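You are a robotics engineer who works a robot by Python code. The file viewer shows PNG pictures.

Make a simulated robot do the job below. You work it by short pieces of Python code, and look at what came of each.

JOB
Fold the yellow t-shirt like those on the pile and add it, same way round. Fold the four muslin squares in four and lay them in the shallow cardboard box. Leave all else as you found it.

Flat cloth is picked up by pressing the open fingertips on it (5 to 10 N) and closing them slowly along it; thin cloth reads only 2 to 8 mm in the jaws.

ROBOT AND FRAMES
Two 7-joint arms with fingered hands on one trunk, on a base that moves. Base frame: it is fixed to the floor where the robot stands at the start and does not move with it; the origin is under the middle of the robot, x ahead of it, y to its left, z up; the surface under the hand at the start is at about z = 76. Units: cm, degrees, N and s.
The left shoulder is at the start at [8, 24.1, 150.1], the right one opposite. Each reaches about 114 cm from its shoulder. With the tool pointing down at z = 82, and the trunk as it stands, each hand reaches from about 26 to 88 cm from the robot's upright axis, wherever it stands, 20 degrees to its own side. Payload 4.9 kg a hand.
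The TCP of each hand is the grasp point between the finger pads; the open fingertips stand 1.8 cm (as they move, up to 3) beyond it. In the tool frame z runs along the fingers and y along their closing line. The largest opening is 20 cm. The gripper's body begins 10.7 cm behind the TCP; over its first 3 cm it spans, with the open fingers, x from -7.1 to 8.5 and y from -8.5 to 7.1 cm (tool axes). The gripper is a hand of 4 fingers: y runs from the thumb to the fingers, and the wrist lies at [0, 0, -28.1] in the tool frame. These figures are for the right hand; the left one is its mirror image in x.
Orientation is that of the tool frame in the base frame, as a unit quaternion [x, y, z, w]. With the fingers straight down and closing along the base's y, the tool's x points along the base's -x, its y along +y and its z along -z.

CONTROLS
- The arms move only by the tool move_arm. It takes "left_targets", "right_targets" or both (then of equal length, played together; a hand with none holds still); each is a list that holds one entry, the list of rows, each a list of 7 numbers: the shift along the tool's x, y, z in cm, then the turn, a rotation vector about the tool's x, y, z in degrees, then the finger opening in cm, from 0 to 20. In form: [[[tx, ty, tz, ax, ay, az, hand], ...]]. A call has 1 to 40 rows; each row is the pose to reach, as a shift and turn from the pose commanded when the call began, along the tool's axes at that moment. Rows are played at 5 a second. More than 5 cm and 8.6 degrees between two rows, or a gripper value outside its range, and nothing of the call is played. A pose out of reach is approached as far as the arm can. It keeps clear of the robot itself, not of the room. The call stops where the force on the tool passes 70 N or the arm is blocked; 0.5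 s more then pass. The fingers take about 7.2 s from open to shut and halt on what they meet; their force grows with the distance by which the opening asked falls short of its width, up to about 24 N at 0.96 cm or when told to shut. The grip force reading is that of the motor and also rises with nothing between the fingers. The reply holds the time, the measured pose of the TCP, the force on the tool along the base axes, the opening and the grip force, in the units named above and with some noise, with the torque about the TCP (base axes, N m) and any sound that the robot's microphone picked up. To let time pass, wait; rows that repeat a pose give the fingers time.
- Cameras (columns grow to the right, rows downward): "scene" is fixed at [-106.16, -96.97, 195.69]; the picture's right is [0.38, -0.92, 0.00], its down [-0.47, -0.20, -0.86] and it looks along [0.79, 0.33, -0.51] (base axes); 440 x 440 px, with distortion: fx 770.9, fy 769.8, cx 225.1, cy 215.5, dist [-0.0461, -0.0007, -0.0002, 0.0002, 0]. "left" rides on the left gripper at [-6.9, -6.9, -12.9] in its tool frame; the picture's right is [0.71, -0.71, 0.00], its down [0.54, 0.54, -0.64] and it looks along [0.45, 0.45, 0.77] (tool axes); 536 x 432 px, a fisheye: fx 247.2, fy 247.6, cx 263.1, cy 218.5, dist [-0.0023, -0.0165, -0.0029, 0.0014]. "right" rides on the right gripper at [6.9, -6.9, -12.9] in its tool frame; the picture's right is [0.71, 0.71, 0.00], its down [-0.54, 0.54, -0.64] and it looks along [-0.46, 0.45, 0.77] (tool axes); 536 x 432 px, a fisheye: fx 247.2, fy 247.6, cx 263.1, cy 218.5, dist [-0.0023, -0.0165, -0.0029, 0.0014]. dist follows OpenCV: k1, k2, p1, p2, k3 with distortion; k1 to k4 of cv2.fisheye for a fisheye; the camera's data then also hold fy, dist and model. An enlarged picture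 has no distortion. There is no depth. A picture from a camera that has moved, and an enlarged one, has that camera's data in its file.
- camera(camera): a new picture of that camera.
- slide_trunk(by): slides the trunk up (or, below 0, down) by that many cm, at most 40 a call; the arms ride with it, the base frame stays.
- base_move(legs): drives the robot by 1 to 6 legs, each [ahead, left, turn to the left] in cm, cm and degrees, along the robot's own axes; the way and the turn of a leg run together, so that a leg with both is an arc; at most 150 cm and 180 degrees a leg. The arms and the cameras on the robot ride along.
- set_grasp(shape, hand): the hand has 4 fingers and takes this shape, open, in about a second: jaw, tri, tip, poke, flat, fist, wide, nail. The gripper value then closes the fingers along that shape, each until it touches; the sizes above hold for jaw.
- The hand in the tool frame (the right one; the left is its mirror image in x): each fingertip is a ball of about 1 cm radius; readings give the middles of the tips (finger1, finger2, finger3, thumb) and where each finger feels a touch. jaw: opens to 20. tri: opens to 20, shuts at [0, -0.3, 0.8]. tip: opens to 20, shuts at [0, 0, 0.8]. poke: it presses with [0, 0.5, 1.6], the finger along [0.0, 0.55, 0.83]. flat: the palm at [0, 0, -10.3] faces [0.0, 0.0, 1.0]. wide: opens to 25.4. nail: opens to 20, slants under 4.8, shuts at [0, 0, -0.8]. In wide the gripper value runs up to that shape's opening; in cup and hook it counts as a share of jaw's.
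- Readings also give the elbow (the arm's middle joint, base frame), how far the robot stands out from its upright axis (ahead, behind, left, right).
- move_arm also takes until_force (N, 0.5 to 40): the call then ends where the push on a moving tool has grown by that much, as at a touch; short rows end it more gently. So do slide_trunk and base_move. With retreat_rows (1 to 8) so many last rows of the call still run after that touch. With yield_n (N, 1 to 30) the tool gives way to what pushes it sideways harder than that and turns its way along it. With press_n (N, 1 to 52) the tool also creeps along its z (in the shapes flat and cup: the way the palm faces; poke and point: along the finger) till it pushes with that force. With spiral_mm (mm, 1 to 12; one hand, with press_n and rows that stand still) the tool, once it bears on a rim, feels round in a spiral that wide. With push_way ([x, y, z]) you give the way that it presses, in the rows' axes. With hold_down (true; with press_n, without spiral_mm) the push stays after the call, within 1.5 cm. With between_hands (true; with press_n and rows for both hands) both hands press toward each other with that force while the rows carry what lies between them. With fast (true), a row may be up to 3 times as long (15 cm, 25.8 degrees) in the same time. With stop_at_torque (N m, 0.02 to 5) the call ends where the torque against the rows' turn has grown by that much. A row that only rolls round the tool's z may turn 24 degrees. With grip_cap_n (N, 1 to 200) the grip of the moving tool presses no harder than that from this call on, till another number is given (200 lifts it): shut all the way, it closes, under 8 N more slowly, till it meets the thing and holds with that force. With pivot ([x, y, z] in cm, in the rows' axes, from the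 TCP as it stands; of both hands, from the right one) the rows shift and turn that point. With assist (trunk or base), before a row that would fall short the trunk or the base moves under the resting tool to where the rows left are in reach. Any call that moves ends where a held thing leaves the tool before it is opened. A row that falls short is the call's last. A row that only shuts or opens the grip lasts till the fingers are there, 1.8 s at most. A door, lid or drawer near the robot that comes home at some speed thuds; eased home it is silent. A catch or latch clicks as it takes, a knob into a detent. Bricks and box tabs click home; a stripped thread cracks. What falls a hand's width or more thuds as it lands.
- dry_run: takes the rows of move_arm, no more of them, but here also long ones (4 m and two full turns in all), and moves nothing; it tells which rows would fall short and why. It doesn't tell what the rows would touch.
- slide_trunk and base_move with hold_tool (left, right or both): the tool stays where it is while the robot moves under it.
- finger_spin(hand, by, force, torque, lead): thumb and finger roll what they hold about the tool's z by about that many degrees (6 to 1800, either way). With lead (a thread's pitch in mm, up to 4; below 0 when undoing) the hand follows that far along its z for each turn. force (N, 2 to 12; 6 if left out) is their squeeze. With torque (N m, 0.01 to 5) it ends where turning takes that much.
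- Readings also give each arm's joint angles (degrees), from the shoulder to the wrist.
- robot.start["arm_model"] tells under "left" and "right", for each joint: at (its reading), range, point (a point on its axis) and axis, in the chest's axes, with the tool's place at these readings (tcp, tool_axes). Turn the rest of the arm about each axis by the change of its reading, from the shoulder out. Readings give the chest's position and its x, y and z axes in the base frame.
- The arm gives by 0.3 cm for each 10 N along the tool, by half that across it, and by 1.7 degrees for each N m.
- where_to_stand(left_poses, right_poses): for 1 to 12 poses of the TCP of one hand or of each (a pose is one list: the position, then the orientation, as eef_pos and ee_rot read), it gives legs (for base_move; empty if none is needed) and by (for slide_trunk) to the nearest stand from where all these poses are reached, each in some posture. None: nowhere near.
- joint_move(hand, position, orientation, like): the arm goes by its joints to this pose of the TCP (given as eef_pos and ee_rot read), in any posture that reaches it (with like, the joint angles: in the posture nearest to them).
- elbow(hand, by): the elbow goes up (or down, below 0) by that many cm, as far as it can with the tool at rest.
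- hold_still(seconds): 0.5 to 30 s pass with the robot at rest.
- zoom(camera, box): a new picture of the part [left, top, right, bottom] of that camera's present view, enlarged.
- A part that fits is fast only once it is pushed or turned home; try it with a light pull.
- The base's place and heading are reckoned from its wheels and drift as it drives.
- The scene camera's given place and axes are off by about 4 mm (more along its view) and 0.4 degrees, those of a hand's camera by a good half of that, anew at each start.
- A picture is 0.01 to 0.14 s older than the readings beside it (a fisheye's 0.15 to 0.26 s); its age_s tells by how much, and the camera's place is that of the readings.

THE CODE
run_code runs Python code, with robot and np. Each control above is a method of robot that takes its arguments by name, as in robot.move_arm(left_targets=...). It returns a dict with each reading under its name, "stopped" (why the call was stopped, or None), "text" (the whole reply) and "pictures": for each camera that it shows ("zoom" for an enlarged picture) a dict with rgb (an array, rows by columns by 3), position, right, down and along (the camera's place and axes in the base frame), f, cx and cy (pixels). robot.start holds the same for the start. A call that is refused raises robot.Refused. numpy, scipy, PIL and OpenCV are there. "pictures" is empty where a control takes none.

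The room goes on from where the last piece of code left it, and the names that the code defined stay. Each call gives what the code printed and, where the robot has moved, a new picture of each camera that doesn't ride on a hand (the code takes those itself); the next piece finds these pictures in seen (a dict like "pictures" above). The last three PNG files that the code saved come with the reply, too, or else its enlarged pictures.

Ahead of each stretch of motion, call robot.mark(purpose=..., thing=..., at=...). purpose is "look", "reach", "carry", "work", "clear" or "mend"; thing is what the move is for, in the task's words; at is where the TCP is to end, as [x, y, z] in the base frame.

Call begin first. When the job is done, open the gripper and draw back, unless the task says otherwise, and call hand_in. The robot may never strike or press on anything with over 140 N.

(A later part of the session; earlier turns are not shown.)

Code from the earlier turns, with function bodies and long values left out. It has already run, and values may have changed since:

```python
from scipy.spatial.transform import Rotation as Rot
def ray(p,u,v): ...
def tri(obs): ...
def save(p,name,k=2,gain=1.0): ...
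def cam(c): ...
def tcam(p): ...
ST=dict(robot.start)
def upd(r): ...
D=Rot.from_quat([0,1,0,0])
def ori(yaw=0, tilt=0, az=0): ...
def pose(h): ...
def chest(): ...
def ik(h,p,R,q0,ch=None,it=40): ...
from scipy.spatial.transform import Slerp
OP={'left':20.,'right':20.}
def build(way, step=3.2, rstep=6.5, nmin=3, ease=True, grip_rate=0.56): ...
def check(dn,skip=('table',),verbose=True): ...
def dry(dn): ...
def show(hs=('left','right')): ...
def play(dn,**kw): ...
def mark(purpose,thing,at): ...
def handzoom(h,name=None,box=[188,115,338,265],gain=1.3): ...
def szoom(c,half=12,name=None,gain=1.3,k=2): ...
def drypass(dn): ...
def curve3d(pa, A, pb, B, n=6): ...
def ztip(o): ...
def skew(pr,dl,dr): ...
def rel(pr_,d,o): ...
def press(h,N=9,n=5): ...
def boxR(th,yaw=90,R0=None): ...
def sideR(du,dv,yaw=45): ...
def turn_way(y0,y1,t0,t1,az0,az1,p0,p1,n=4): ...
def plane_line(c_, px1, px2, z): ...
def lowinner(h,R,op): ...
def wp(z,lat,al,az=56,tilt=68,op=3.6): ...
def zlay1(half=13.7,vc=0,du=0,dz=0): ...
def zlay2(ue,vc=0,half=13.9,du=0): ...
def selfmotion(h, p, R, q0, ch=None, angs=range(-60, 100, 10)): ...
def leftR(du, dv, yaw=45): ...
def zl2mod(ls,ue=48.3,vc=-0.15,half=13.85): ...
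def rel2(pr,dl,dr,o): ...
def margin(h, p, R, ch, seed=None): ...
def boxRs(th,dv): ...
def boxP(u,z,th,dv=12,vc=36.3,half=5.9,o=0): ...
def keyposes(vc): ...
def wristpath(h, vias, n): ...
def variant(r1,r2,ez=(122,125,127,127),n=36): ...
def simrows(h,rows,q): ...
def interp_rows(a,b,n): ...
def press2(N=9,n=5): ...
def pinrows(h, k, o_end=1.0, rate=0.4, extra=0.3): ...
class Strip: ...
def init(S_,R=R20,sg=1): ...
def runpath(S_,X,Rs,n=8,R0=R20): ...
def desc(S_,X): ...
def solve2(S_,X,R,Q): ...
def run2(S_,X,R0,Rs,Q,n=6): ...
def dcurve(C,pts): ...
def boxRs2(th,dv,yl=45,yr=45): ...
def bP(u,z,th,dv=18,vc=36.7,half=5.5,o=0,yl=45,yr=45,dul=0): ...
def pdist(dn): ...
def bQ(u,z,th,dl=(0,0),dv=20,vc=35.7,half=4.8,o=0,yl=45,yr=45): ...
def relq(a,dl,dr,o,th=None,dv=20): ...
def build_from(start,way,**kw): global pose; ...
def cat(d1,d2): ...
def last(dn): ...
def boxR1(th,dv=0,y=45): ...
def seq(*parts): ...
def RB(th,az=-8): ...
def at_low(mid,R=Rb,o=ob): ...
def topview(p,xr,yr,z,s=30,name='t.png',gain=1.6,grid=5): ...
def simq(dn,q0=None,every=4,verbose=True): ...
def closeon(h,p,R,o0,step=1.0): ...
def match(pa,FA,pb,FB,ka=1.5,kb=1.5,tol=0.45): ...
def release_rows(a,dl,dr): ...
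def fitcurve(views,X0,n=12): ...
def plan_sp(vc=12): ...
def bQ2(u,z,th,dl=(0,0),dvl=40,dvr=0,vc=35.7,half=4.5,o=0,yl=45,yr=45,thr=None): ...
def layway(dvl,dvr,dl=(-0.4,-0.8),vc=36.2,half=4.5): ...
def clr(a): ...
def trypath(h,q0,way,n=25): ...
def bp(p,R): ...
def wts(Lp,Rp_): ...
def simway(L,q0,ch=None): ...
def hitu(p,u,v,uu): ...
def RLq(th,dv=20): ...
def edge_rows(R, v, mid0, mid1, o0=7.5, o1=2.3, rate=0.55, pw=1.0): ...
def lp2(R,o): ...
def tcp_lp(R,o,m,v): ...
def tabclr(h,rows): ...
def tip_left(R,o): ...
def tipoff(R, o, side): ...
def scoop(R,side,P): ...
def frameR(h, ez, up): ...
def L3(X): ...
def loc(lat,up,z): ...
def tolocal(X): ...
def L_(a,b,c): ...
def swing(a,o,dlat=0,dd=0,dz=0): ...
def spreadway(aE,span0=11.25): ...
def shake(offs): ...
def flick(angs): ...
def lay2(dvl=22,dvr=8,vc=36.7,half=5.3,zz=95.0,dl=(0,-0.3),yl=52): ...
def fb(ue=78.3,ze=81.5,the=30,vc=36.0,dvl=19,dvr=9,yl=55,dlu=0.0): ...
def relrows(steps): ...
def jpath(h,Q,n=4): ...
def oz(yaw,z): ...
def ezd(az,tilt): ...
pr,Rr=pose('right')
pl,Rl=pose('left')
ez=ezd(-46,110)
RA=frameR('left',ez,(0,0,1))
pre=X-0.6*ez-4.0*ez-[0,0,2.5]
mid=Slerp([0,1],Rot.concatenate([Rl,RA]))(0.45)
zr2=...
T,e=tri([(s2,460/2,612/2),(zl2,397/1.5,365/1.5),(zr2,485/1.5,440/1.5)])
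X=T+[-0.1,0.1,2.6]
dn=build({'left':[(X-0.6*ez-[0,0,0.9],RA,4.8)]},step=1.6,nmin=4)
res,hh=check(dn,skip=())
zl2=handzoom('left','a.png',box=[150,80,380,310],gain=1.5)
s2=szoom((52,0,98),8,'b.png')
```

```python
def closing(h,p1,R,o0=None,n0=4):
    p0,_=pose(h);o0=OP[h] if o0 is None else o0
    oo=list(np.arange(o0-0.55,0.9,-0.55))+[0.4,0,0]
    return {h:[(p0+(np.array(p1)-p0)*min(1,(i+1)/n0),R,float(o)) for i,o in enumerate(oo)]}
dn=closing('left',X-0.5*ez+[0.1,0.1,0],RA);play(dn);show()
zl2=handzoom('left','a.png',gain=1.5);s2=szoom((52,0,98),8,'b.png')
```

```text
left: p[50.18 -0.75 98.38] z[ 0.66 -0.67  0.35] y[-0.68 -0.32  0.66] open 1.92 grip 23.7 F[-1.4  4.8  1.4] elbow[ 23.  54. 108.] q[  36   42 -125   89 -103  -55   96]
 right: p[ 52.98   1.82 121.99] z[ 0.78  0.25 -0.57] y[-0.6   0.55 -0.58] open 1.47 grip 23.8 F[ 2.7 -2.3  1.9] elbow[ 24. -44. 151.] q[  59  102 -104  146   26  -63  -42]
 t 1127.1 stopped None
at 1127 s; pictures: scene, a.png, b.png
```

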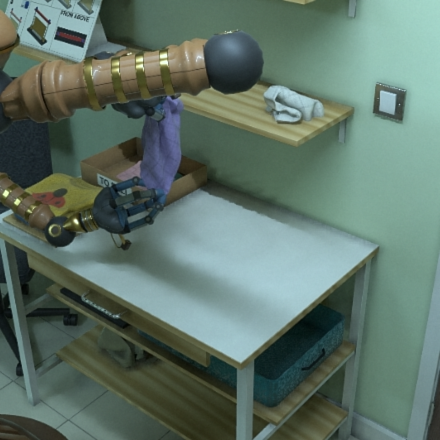

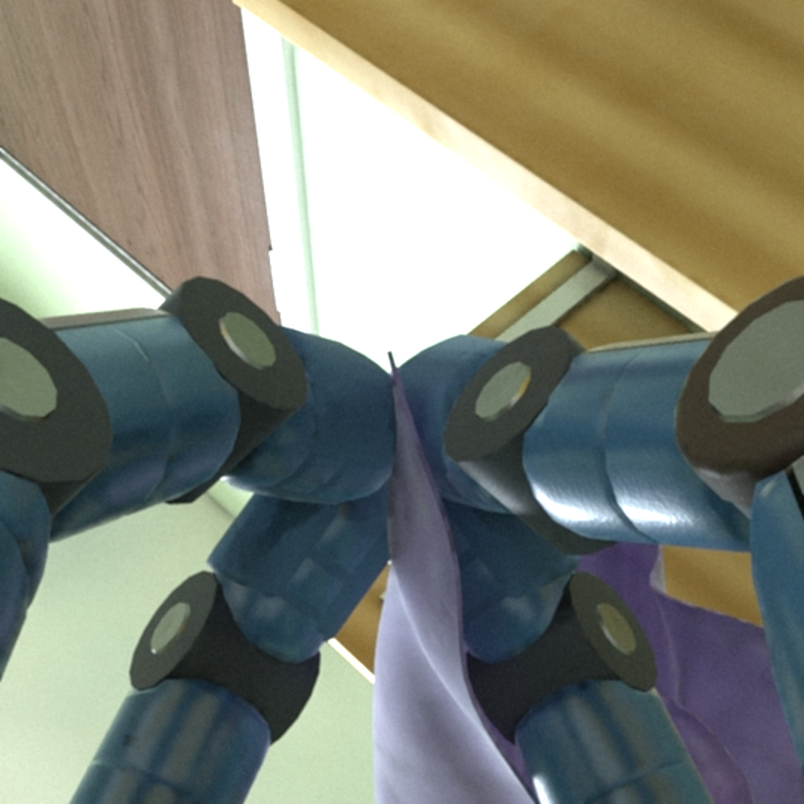

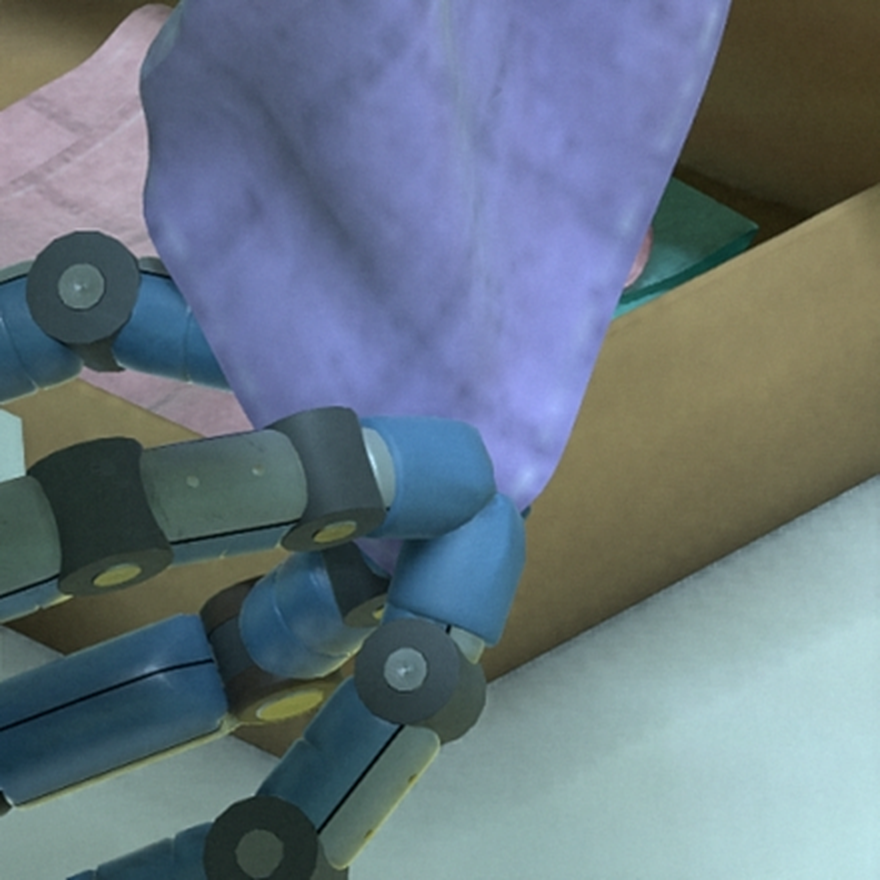

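```python
pr,Rr=pose('right')
def LA(tilt,az=-46): 
    ez_=ezd(az,tilt);return frameR('left',ez_,ezd(az,tilt+90))
WL=[((48.5,4,104),LA(92),0),((47.5,7,114),LA(66),0),((48,7,122.5),LA(45),0)]
WR=[((55,-7,120),RB(60,22),0),((56,-11,115),RB(66,26),0),((56,-11,112),RB(68,28),0)]
dn=build({'left':WL,'right':WR},step=3.0);res,hh=check(dn,skip=());simq(dn)
print([round(float(np.linalg.norm(a[0]-b[0])),1) for a,b in zip(dn['left'],dn['right'])])
if drypass(dn) and hh[0]>2:
    mark('work','purple muslin square',dn['left'][-1][0]);play(dn);show()
    s=szoom((53,-2,108),22,'c.png');cR=cam('right');save(cR,'b.png',1.6,1.2)
```

```text
check left hand (7.7, 'table', 0) arm (9.3, 'pile', 0) ikerr 0 q [  33.  111. -102.  135.   48.  -47.   35.]
 check right hand (11.5, 'shelf', 7) arm (33.1, 'shelf', 12) ikerr 0 q [  85.   82. -118.  131.   -5.  -23.  -57.]
 rows 13 hand-hand (12.5, 5)
 sim left margin 8 err 0.0 [[52, 50, -127, 116, -66, -37, 61], [42, 78, -118, 136, -9, -53, 41], [34, 108, -103, 136, 43, -49, 37], [33, 111, -102, 135, 48, -47, 35]]
 sim right margin 2 err 0.0 [[75, 98, -110, 141, 14, -42, -50], [83, 89, -115, 135, 2, -29, -55], [85, 83, -118, 131, -5, -24, -57], [85, 82, -118, 131, -5, -23, -57]]
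[23.0, 21.7, 21.0, 20.5, 19.9, 19.7, 19.8, 20.0, 19.9, 20.3, 21.0, 21.9, 22.3]
 left: p[ 48.1    6.85 122.55] z[ 0.49 -0.51 -0.71] y[-0.17 -0.85  0.49] open 1.89 grip 24.0 F[-0.6 -0.1 -2.8] elbow[ 35.  60. 157.] q[  34  110 -101  135   49  -48   33]
 right: p[ 55.93 -10.79 112.09] z[ 0.82  0.43 -0.38] y[-0.57  0.5  -0.65] open 1.44 grip 24.4 F[0.9 0.9 5.1] elbow[  6. -52. 135.] q[  85   82 -118  132   -5  -25  -57]
 t 1130.4 stopped None
at 1131 s; pictures: scene, c.png, b.png
```

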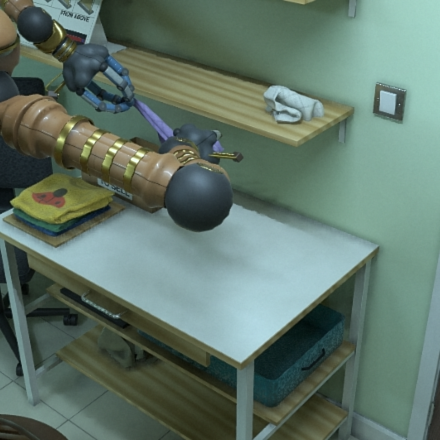

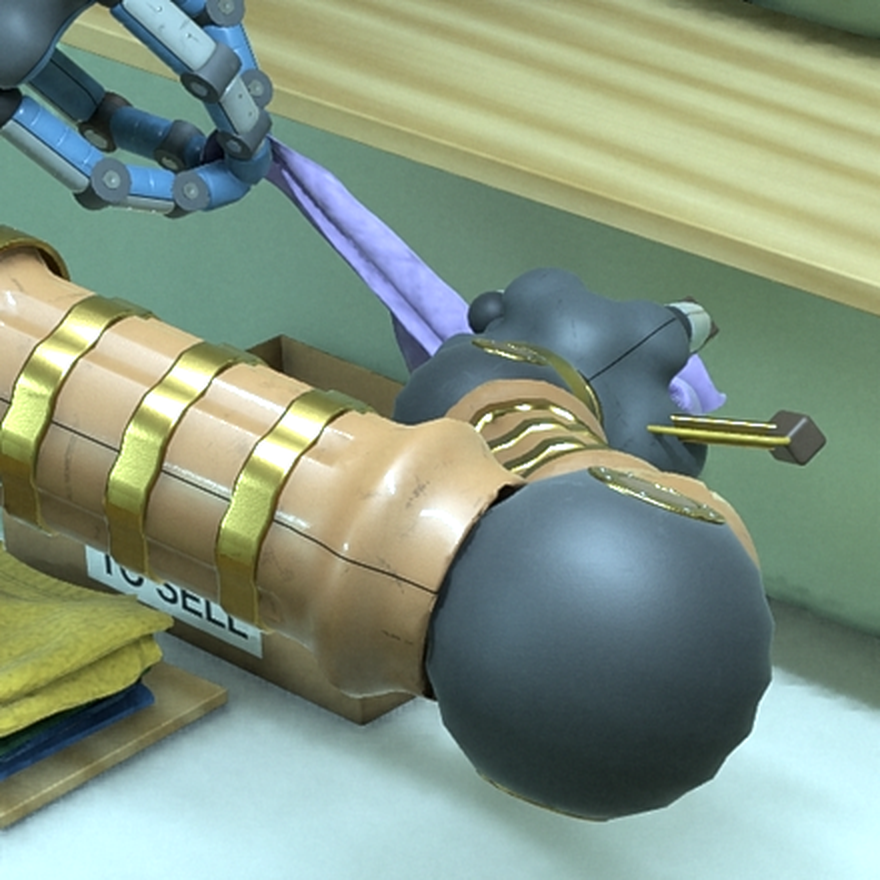

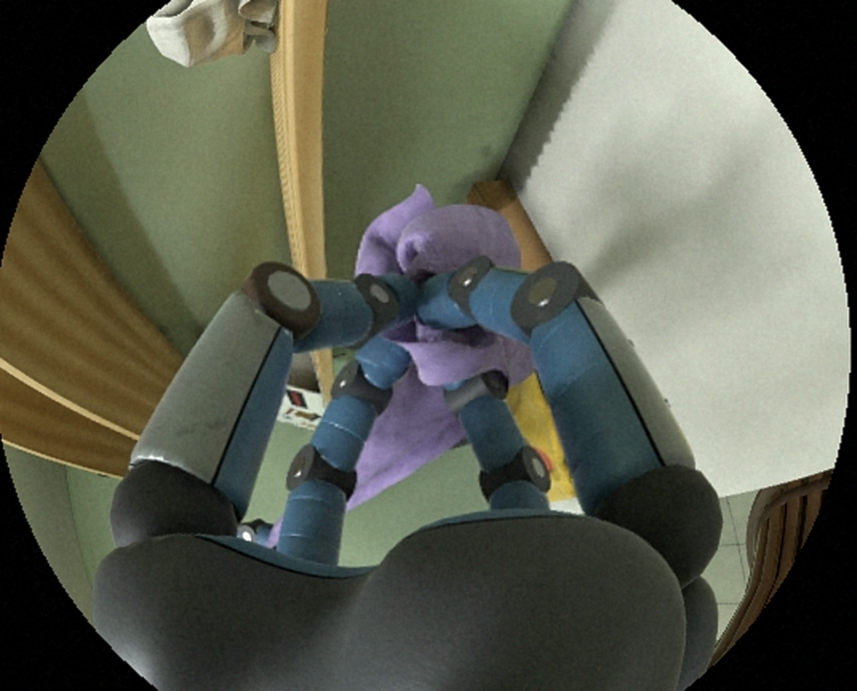

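```python
pr,Rr=pose('right');OP['right']=1.4
WR=[(pr+[-0.5,1.5,0.3],Rr,2.8),(pr+[-1.2,1,-0.3],RB(62,30),4.6),((51,-15,108),RB(62,38),5),((46,-18,101),RB(70,48),5)]
dn=build({'right':WR},step=2.6);res,hh=check(dn,skip=());simq(dn)
if drypass(dn) and hh[0]>2:
    mark('clear','purple muslin square',dn['right'][-1][0]);play(dn);show()
    s=szoom((50,4,101),25,'c.png');cR=cam('right');save(cR,'b.png',1.6,1.2);cL=cam('left');save(cL,'a.png',1.6,1.2)
```

```text
check right hand (10.8, 'shelf', 0) arm (30.8, 'table', 14) ikerr 0 q [  98.   78. -128.  115.  -12.   19.  -70.]
 rows 15 hand-hand (11.3, 4)
 sim right margin 9 err 0.0 [[83, 84, -118, 133, -3, -26, -57], [83, 90, -120, 132, 0, -19, -57], [94, 84, -126, 122, -9, 6, -65], [98, 78, -128, 115, -12, 19, -70]]
 left: p[ 48.08   6.97 122.52] z[ 0.49 -0.51 -0.71] y[-0.16 -0.85  0.5 ] open 1.89 grip 23.9 F[-0.9  2.9  0.6] elbow[ 35.  60. 157.] q[  34  110 -101  135   48  -48   33]
 right: p[ 46.15 -18.11 100.92] z[ 0.63  0.7  -0.34] y[-0.69  0.29 -0.67] open 4.86 grip 0.0 F[ 2.1 -2.   2.2] elbow[ -5. -52. 131.] q[  98   78 -128  116  -14   19  -70]
 t 1135.5 stopped None
at 1138 s; pictures: scene, c.png, b.png, a.png
```

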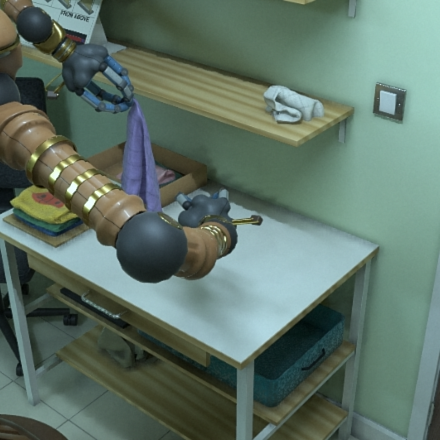

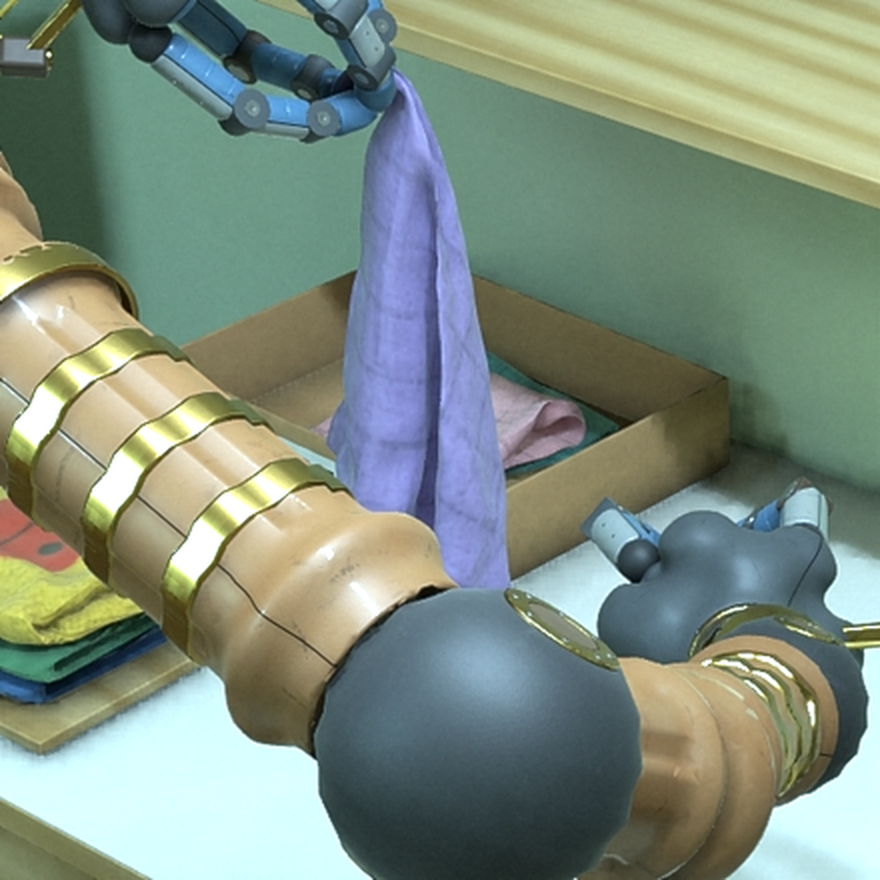

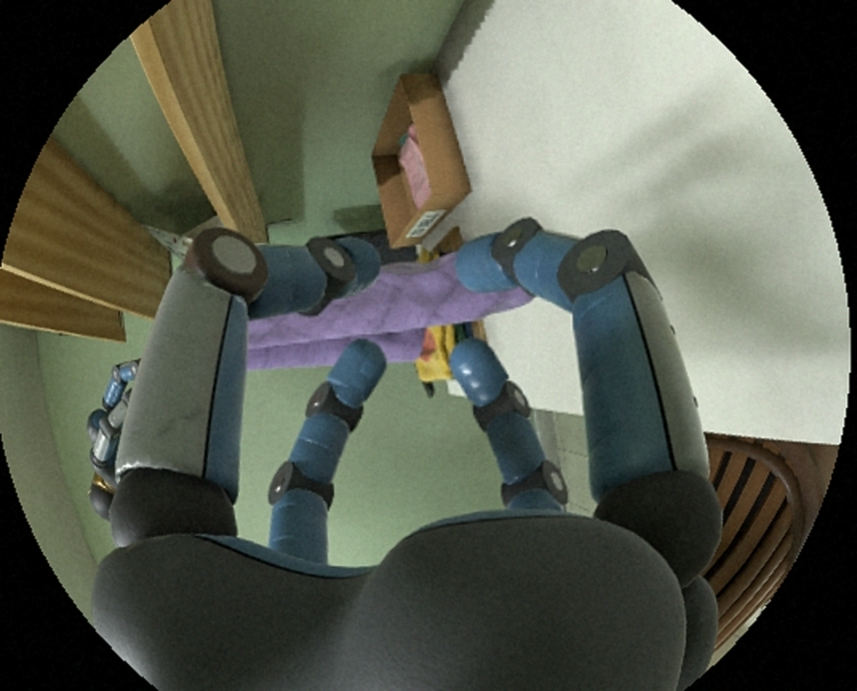

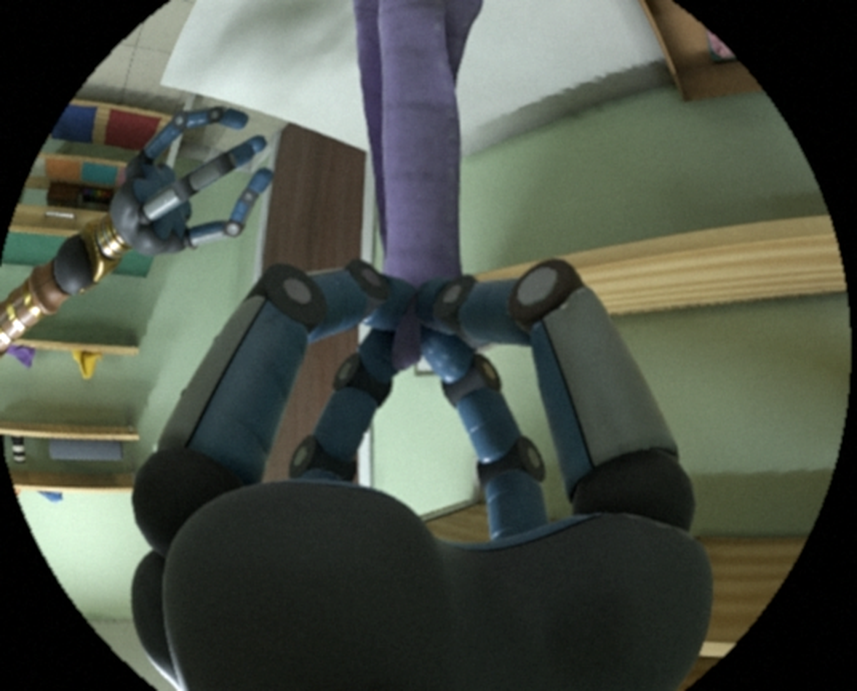

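```python
zr2=handzoom('right','a.png',box=[200,115,350,265],gain=1.3)
zl2=handzoom('left','b.png',box=[170,0,350,180],gain=1.4)
cRt=tcam(cR)
for (u,v) in [(420,357),(455,253),(530,300)]:
    o,d=ray(cRt,u/1.6,v/1.6);t=np.dot(np.array([49.5,5.5])-o[:2],d[:2])/np.dot(d[:2],d[:2]);print((o+t*d).round(1))
```

```text
[44.6  5.4 94.8]
[54.5  4.3 88.8]
[48.1  5.6 80.3]
at 1139 s; pictures: a.png, b.png
```

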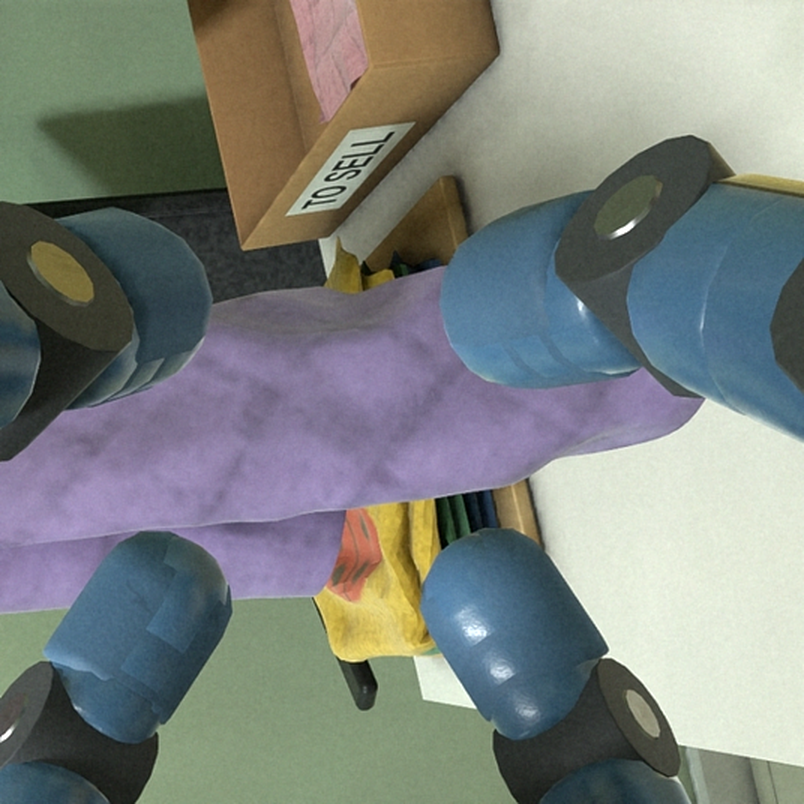

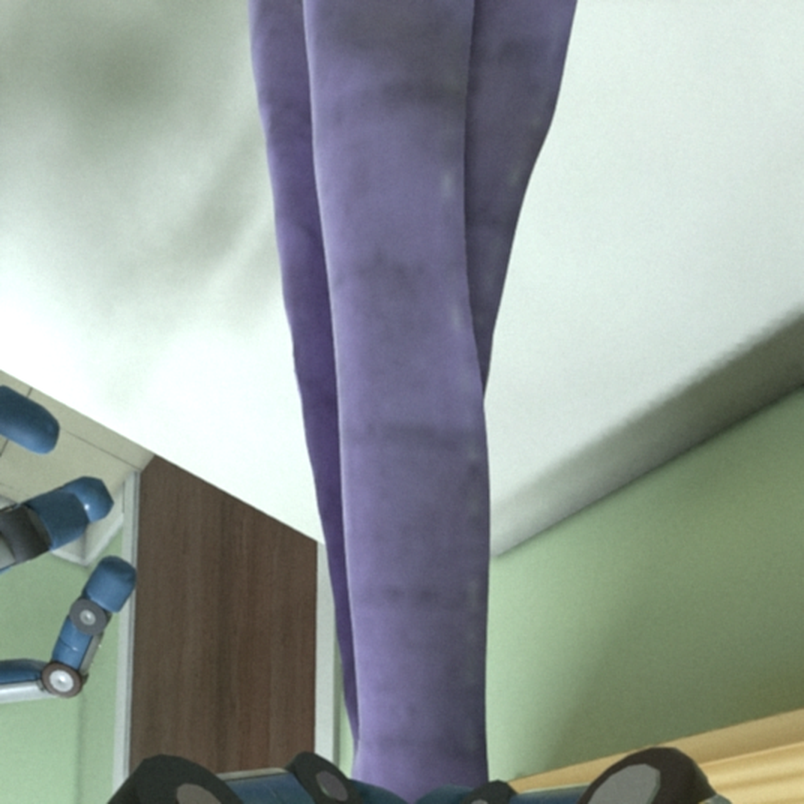

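```python
ch=chest();q=np.array(ST['left_joint angles'],float)
for f in np.linspace(0.1,1,10): q,e=ik('left',*pose('left'),q,(ch[0]+f*np.array([-17,-18,0]),ch[1]))
print(q.round(),e)
mark('carry','purple muslin square',pose('left')[0]);r=upd(robot.base_move(legs=[[-17,-18,0]],hold_tool='left'));show();print(chest()[0])
s=szoom((50,4,101),25,'c.png');cR=cam('right');save(cR,'b.png',1.6,1.2);cL=cam('left');save(cL,'a.png',1.6,1.2)
```

```text
[  44.  123. -119.  115.   84.  -10.  -10.] 0.018937806711280945
 left: p[ 47.9    6.82 122.49] z[ 0.49 -0.51 -0.71] y[-0.16 -0.85  0.5 ] open 1.89 grip 23.9 F[-2.5  2.3 -0.4] elbow[ 14.  51. 163.] q[  47  119 -112  120   67  -19    5]
 right: p[ 32.21 -32.93 100.91] z[ 0.63  0.7  -0.34] y[-0.69  0.29 -0.67] open 4.86 grip 0.1 F[ 2.1 -1.5  2.2] elbow[-19. -67. 131.] q[  98   78 -128  116  -14   19  -70]
 t 1143.7 stopped None
[-23.61759743   0.56399633 142.97      ]
at 1144 s; pictures: scene, c.png, b.png, a.png
```

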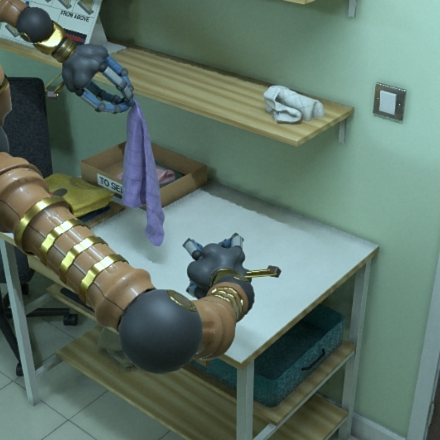

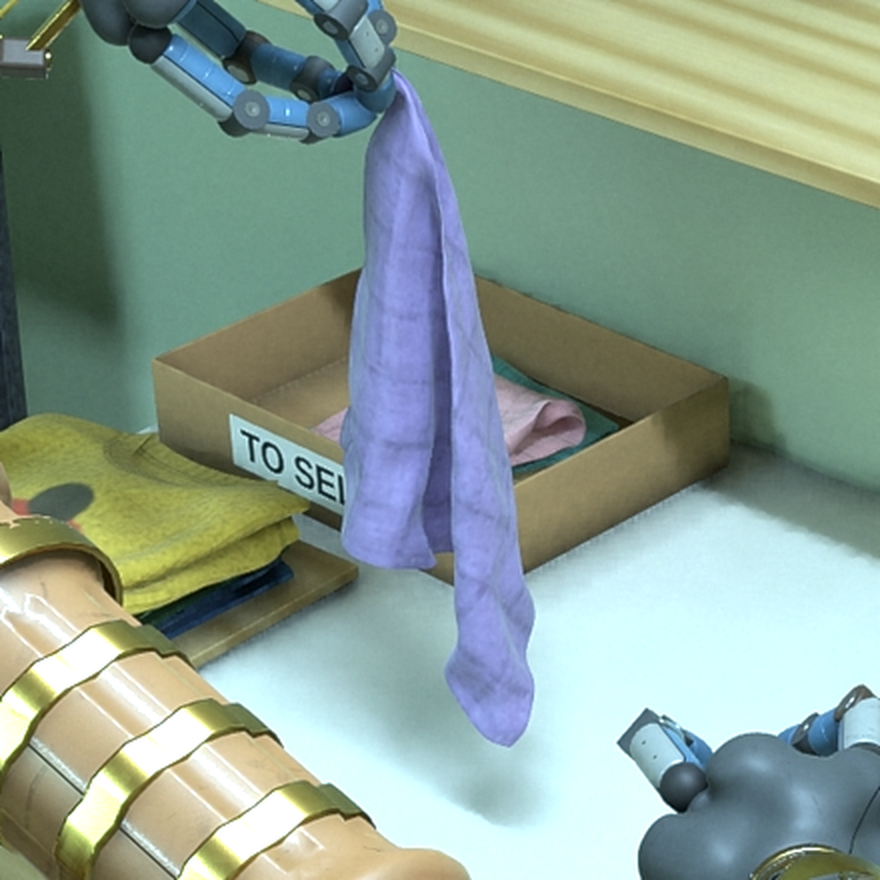

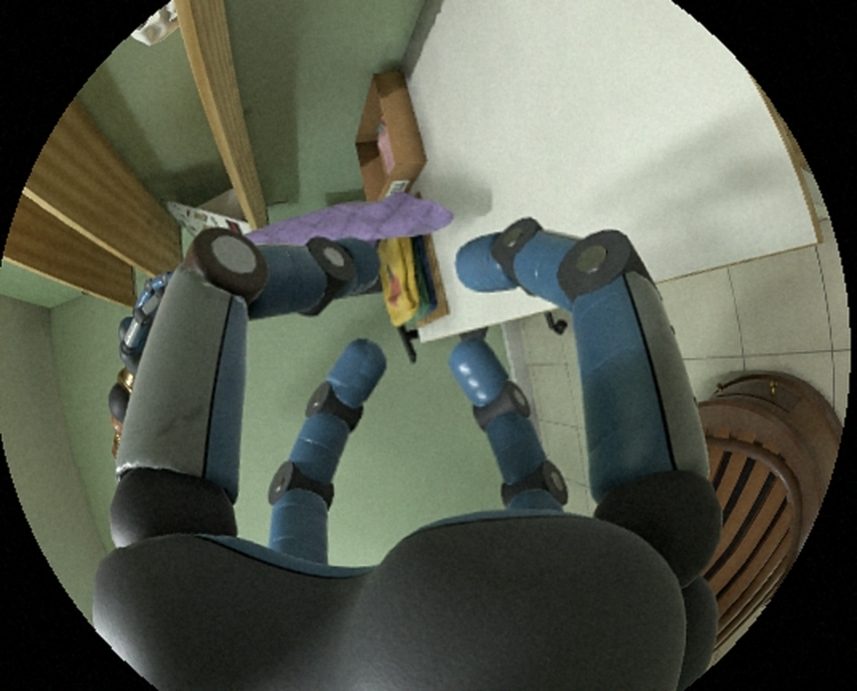

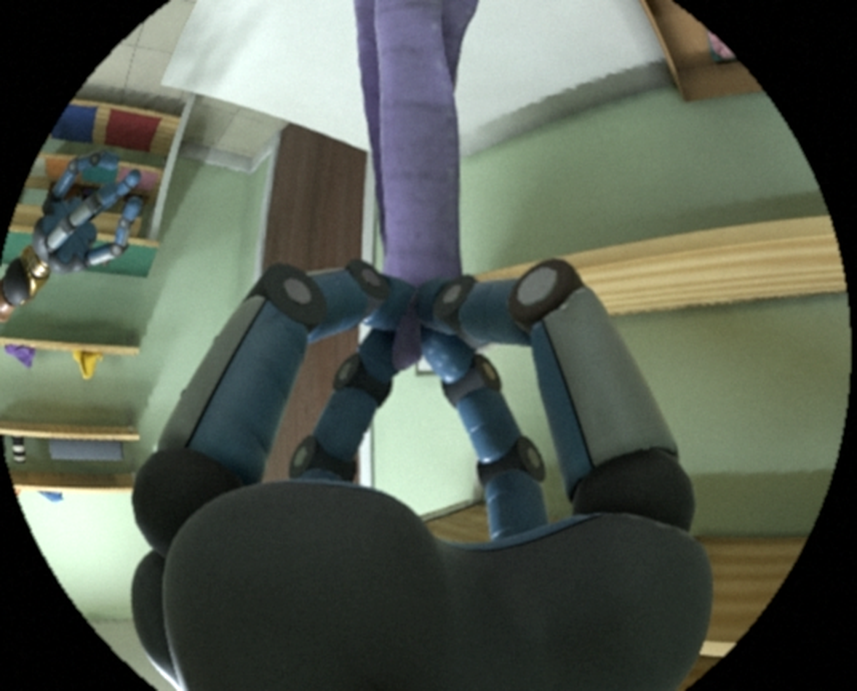

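```python
pl,Rl=pose('left')
def yaw_of(R):
    z=R.apply([0,0,1]);t=np.degrees(np.arccos(-z[2]));az=np.degrees(np.arctan2(z[1],z[0]))
    y=np.degrees((D.inv()*Rot.identity()).magnitude())*0
    M=(Rot.from_rotvec(np.array([np.sin(np.radians(az)),-np.cos(np.radians(az)),0])*np.radians(t)).inv()*R*D.inv())
    return round(float(np.degrees(M.as_rotvec()[2])%360),1),round(float(t),1),round(float(az),1)
print(yaw_of(Rl),yaw_of(pose('right')[1]))
dn=build({'left':[((47,7,122.5),ori(130,46,-52),0),((46,7,122.5),ori(80,48,-58),0)]},step=3,rstep=7.5);res,hh=check(dn,skip=());simq(dn)
if drypass(dn):
    mark('work','purple muslin square',dn['left'][-1][0]);play(dn);show()
    s=szoom((48,5,98),19,'c.png');zr2=handzoom('right','b.png',box=[170,70,320,220]);cL=cam('left');save(cL,'a.png',1.6,1.2)
```

```text
(178.7, 44.9, -46.2) (93.4, 69.9, 48.1)
 check left hand (20.9, 'shelf', 0) arm (31.4, 'upshelf', 13) ikerr 0.2 q [  50.  115. -111.  119.   98.  -13. -124.]
 rows 15 hand-hand (35.8, 0)
 sim left margin 1 err 0.2 [[44, 123, -117, 120, 65, -11, -15], [45, 123, -118, 119, 77, -8, -56], [46, 122, -117, 119, 95, -6, -103], [50, 115, -111, 119, 98, -13, -124]]
 left: p[ 45.99   6.98 122.46] z[ 0.39 -0.63 -0.67] y[-0.87 -0.01 -0.5 ] open 1.89 grip 24.5 F[-1.4  2.7  0.3] elbow[ 13.  57. 156.] q[  53  108 -105  119   92  -20 -122]
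 right: p[ 32.19 -32.97 100.91] z[ 0.63  0.7  -0.34] y[-0.69  0.29 -0.67] open 4.86 grip 0.0 F[ 3.6 -1.4  2.3] elbow[-19. -67. 131.] q[  98   78 -128  116  -14   19  -70]
 t 1147.9 stopped None
at 1150 s; pictures: scene, c.png, b.png, a.png
```

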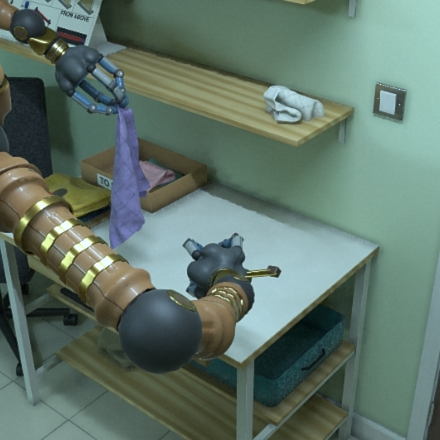

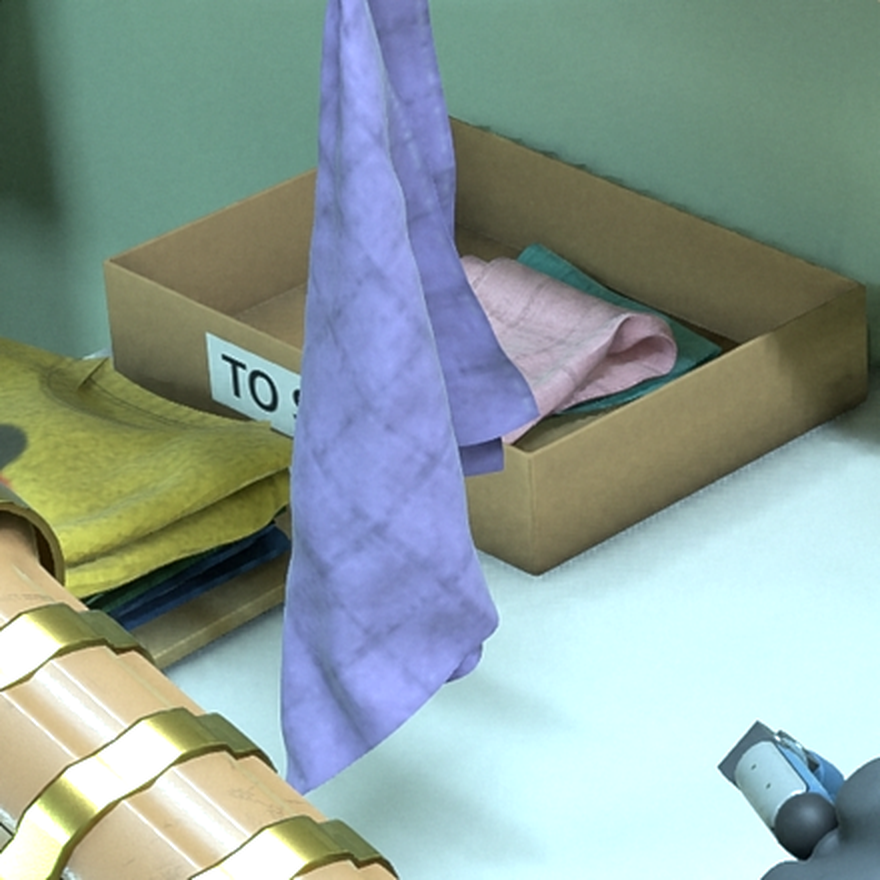

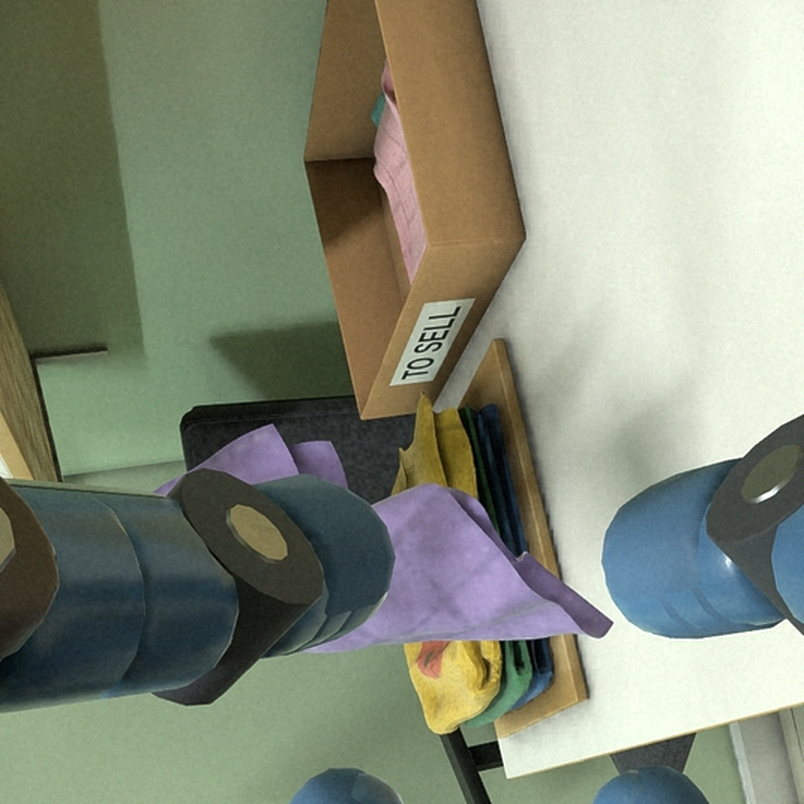

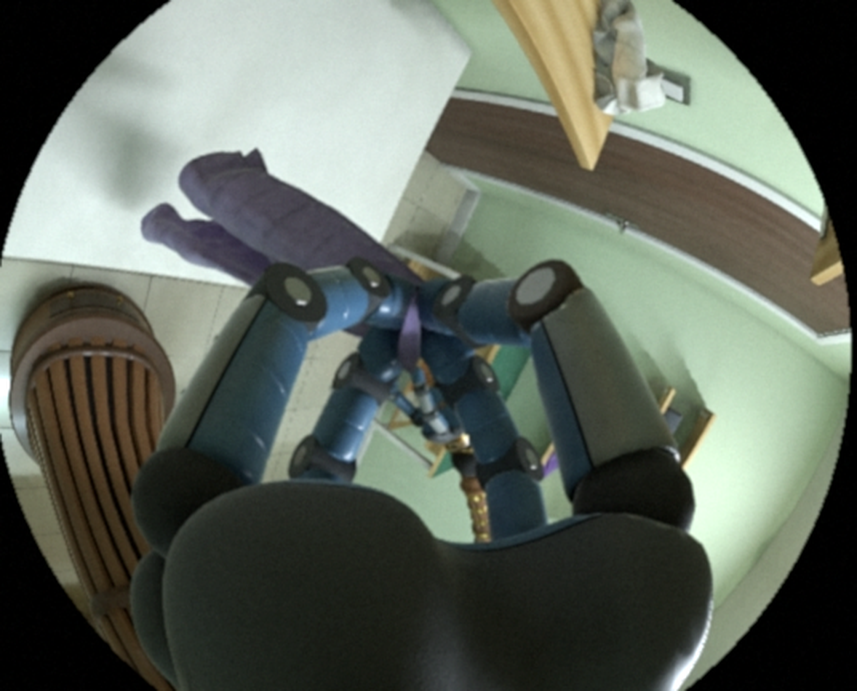

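```python
print('P',tri([(s,538/2,415/2),(zr2,273/1.5,424/1.5),(tcam(cL),258/1.6,148/1.6)]))
print('Q',tri([(s,502/2,469/2),(zr2,331/1.5,441/1.5)]))
s2=szoom((50,3,97),8,'a.png');s3=szoom((47,5,114),10,'b.png');zl2=handzoom('left','c.png',box=[100,60,280,240],gain=1.7)
```

```text
P (array([52.01,  3.8 , 97.96]), [0.47, 0.56, 0.21])
Q (array([50.65,  4.41, 95.47]), [0.25, 0.25])
at 1150 s; pictures: a.png, b.png, c.png
```

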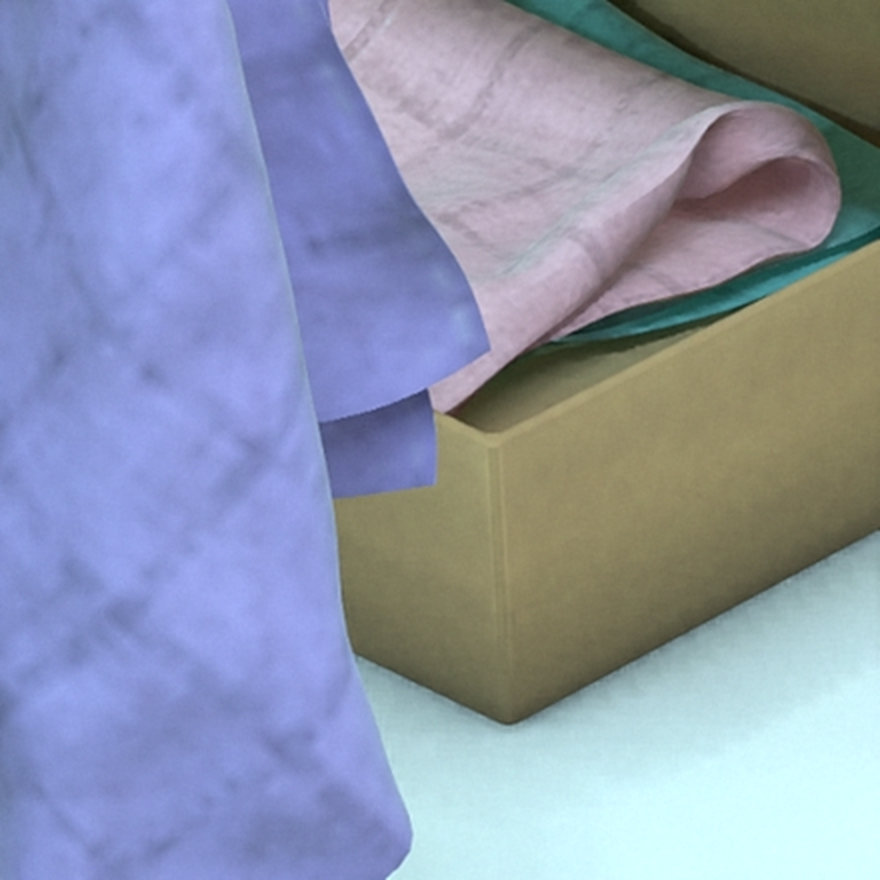

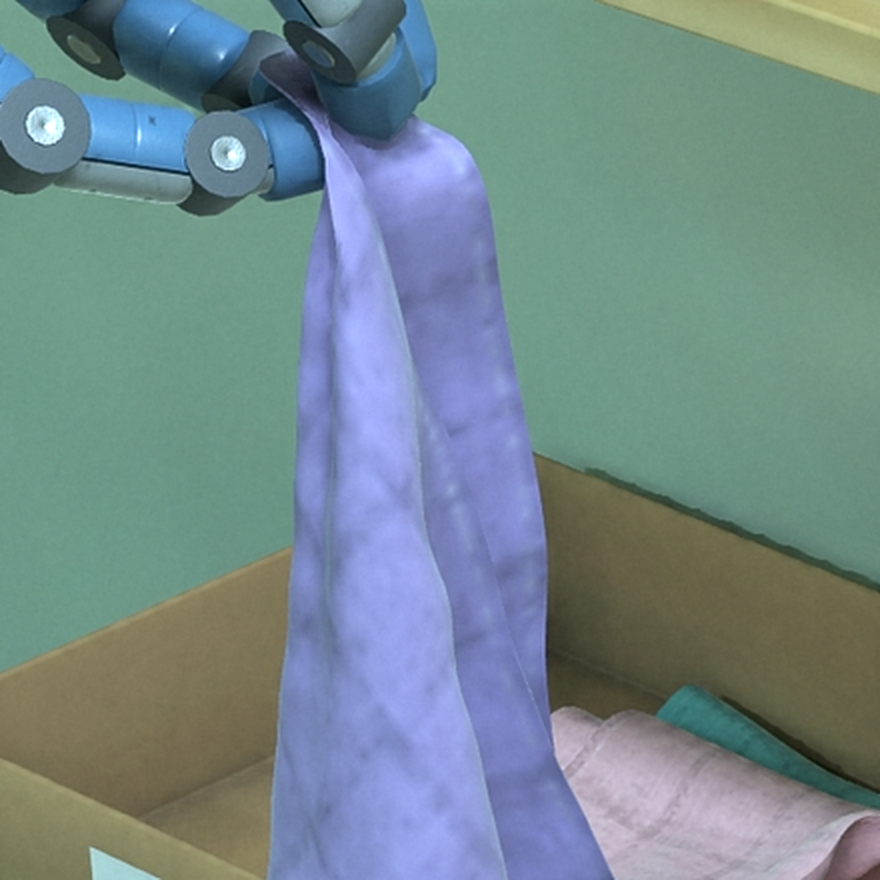

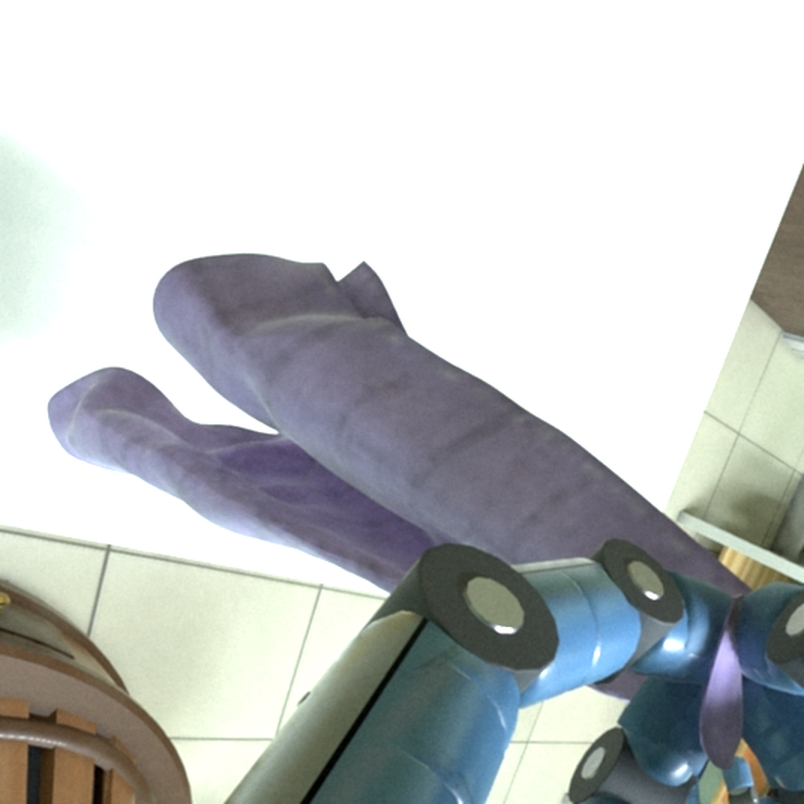

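```python
print('P',tri([(s2,490/2,350/2),(zr2,273/1.5,424/1.5),(zl2,365/1.5,262/1.5)]),tri([(zr2,273/1.5,424/1.5),(zl2,365/1.5,262/1.5)]))
print('Q',tri([(s2,436/2,484/2),(zr2,331/1.5,441/1.5),(zl2,324/1.5,263/1.5)]),tri([(zr2,331/1.5,441/1.5),(zl2,324/1.5,263/1.5)]))
print('P low hem');curve3d(zl2,np.array([(365,262),(337,282)])/1.5,zr2,np.array([(273,424),(290,450),(300,475)])/1.5,3)
print('P low hem');curve3d(zr2,np.array([(273,424),(290,450),(300,475)])/1.5,s2,np.array([(490,350),(430,388),(380,410),(320,423)])/2,4)
print('P up hem');curve3d(zr2,np.array([(273,424),(240,436),(200,462),(160,492)])/1.5,s2,np.array([(490,350),(470,285),(410,195),(335,30)])/2,5)
print('Q low hem');curve3d(zr2,np.array([(331,441),(347,487)])/1.5,s2,np.array([(436,484),(335,498)])/2,3)
```

```text
P (array([51.94,  4.06, 97.9 ]), [0.27, 0.4, 0.19]) (array([51.87,  4.27, 97.99]), [0.26, 0.26])
Q (array([51.06,  4.47, 95.32]), [0.07, 0.55, 0.54]) (array([51.05,  4.52, 95.37]), [0.54, 0.54])
P low hem
[243. 175.] 0 (array([51.87,  4.27, 97.99]), [0.26, 0.26])
[234. 181.] 7 (array([51.56,  4.48, 97.86]), [0.01, 0.01])
[225. 188.] 43 (array([51.02,  4.73, 97.59]), [0.01, 0.01])
P low hem
[182. 283.] 18 (array([51.37,  3.65, 98.01]), [0.02, 0.02])
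[189. 293.] 56 (array([50.68,  4.05, 97.63]), [0.02, 0.02])
[195. 305.] 97 (array([50.  ,  4.62, 97.29]), [0.02, 0.02])
[200. 317.] 142 (array([49.34,  5.42, 97.02]), [0.02, 0.02])
P up hem
[182. 283.] 0 (array([51.4 ,  3.34, 98.18]), [0.2, 0.2])
[161. 290.] 16 (array([50.64,  2.64, 99.7 ]), [0.02, 0.02])
[143. 302.] 40 (array([ 49.9 ,   2.44, 101.15]), [0.02, 0.02])
[124. 315.] 71 (array([ 49.34,   2.84, 102.52]), [0.01, 0.01])
[107. 328.] 90 (array([ 48.43,   2.35, 103.9 ]), [0.01, 0.01])
Q low hem
[221. 294.] 49 (array([50.64,  4.9 , 95.2 ]), [0.02, 0.02])
[226. 309.] 149 (array([49.85,  5.96, 94.91]), [0.07, 0.07])
[231. 325.] 149 (array([48.66,  5.08, 95.28]), [0.52, 0.52])
at 1150 s; pictures: none, as the robot has not moved
```

```python
pr,Rr=pose('right')
for az,yw,t in [(-15,40,70),(-25,35,70),(-30,35,68)]:
    dn=build({'left':[((47,7,123.5),ori(60,58,(az-58)/2),0),((48,7,124.5),ori(yw,t,az),0)]},step=3,rstep=7.5);res,hh=check(dn,skip=());print(dry(dn)[:150].split('\n')[0])
```

```text
check left hand (21.8, 'shelf', 11) arm (32.2, 'upshelf', 0) ikerr 0 q [  42.  101. -110.  134.    8.  -70. -108.]
 rows 12 hand-hand (35.8, 0)
every row is in reach
 check left hand (21.8, 'shelf', 7) arm (32.1, 'upshelf', 0) ikerr 0 q [  50.   96. -107.  133.    6.  -55. -114.]
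 rows 12 hand-hand (35.8, 0)
every row is in reach
 check left hand (21.7, 'shelf', 7) arm (32.1, 'upshelf', 0) ikerr 0 q [  53.   94. -105.  132.   11.  -47. -116.]
 rows 11 hand-hand (35.8, 0)
every row is in reach
at 1150 s; pictures: scene
```

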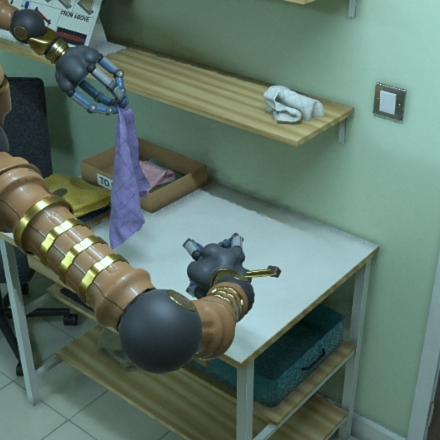

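```python
dn=build({'left':[((47,7,123),ori(50,58,-45),0),((48,7,124),ori(15,68,-30),0)]},step=3,rstep=7.5);res,hh=check(dn,skip=())
if drypass(dn):
    mark('work','purple muslin square',dn['left'][-1][0]);play(dn);show()
    s=szoom((48,5,104),24,'c.png');zr2=handzoom('right','b.png',box=[170,70,320,220]);cL=cam('left');save(cL,'a.png',1.6,1.2)
```

```text
check left hand (21.5, 'shelf', 12) arm (31.9, 'upshelf', 0) ikerr 0 q [  52.   99. -108.  132.    7.  -47. -129.]
 rows 14 hand-hand (35.8, 0)
 left: p[ 47.94   7.01 124.07] z[ 0.8  -0.46 -0.38] y[ 0.12  0.74 -0.66] open 1.86 grip 23.9 F[-2.4  2.9  0.6] elbow[ 14.  58. 147.] q[  53   97 -106  133    8  -47 -132]
 right: p[ 32.2  -32.97 100.92] z[ 0.63  0.7  -0.34] y[-0.69  0.29 -0.67] open 4.86 grip 0.0 F[ 2.1 -1.3  2.2] elbow[-19. -67. 131.] q[  98   78 -128  116  -14   19  -70]
 t 1153.0 stopped None
at 1156 s; pictures: scene, c.png, b.png, a.png
```

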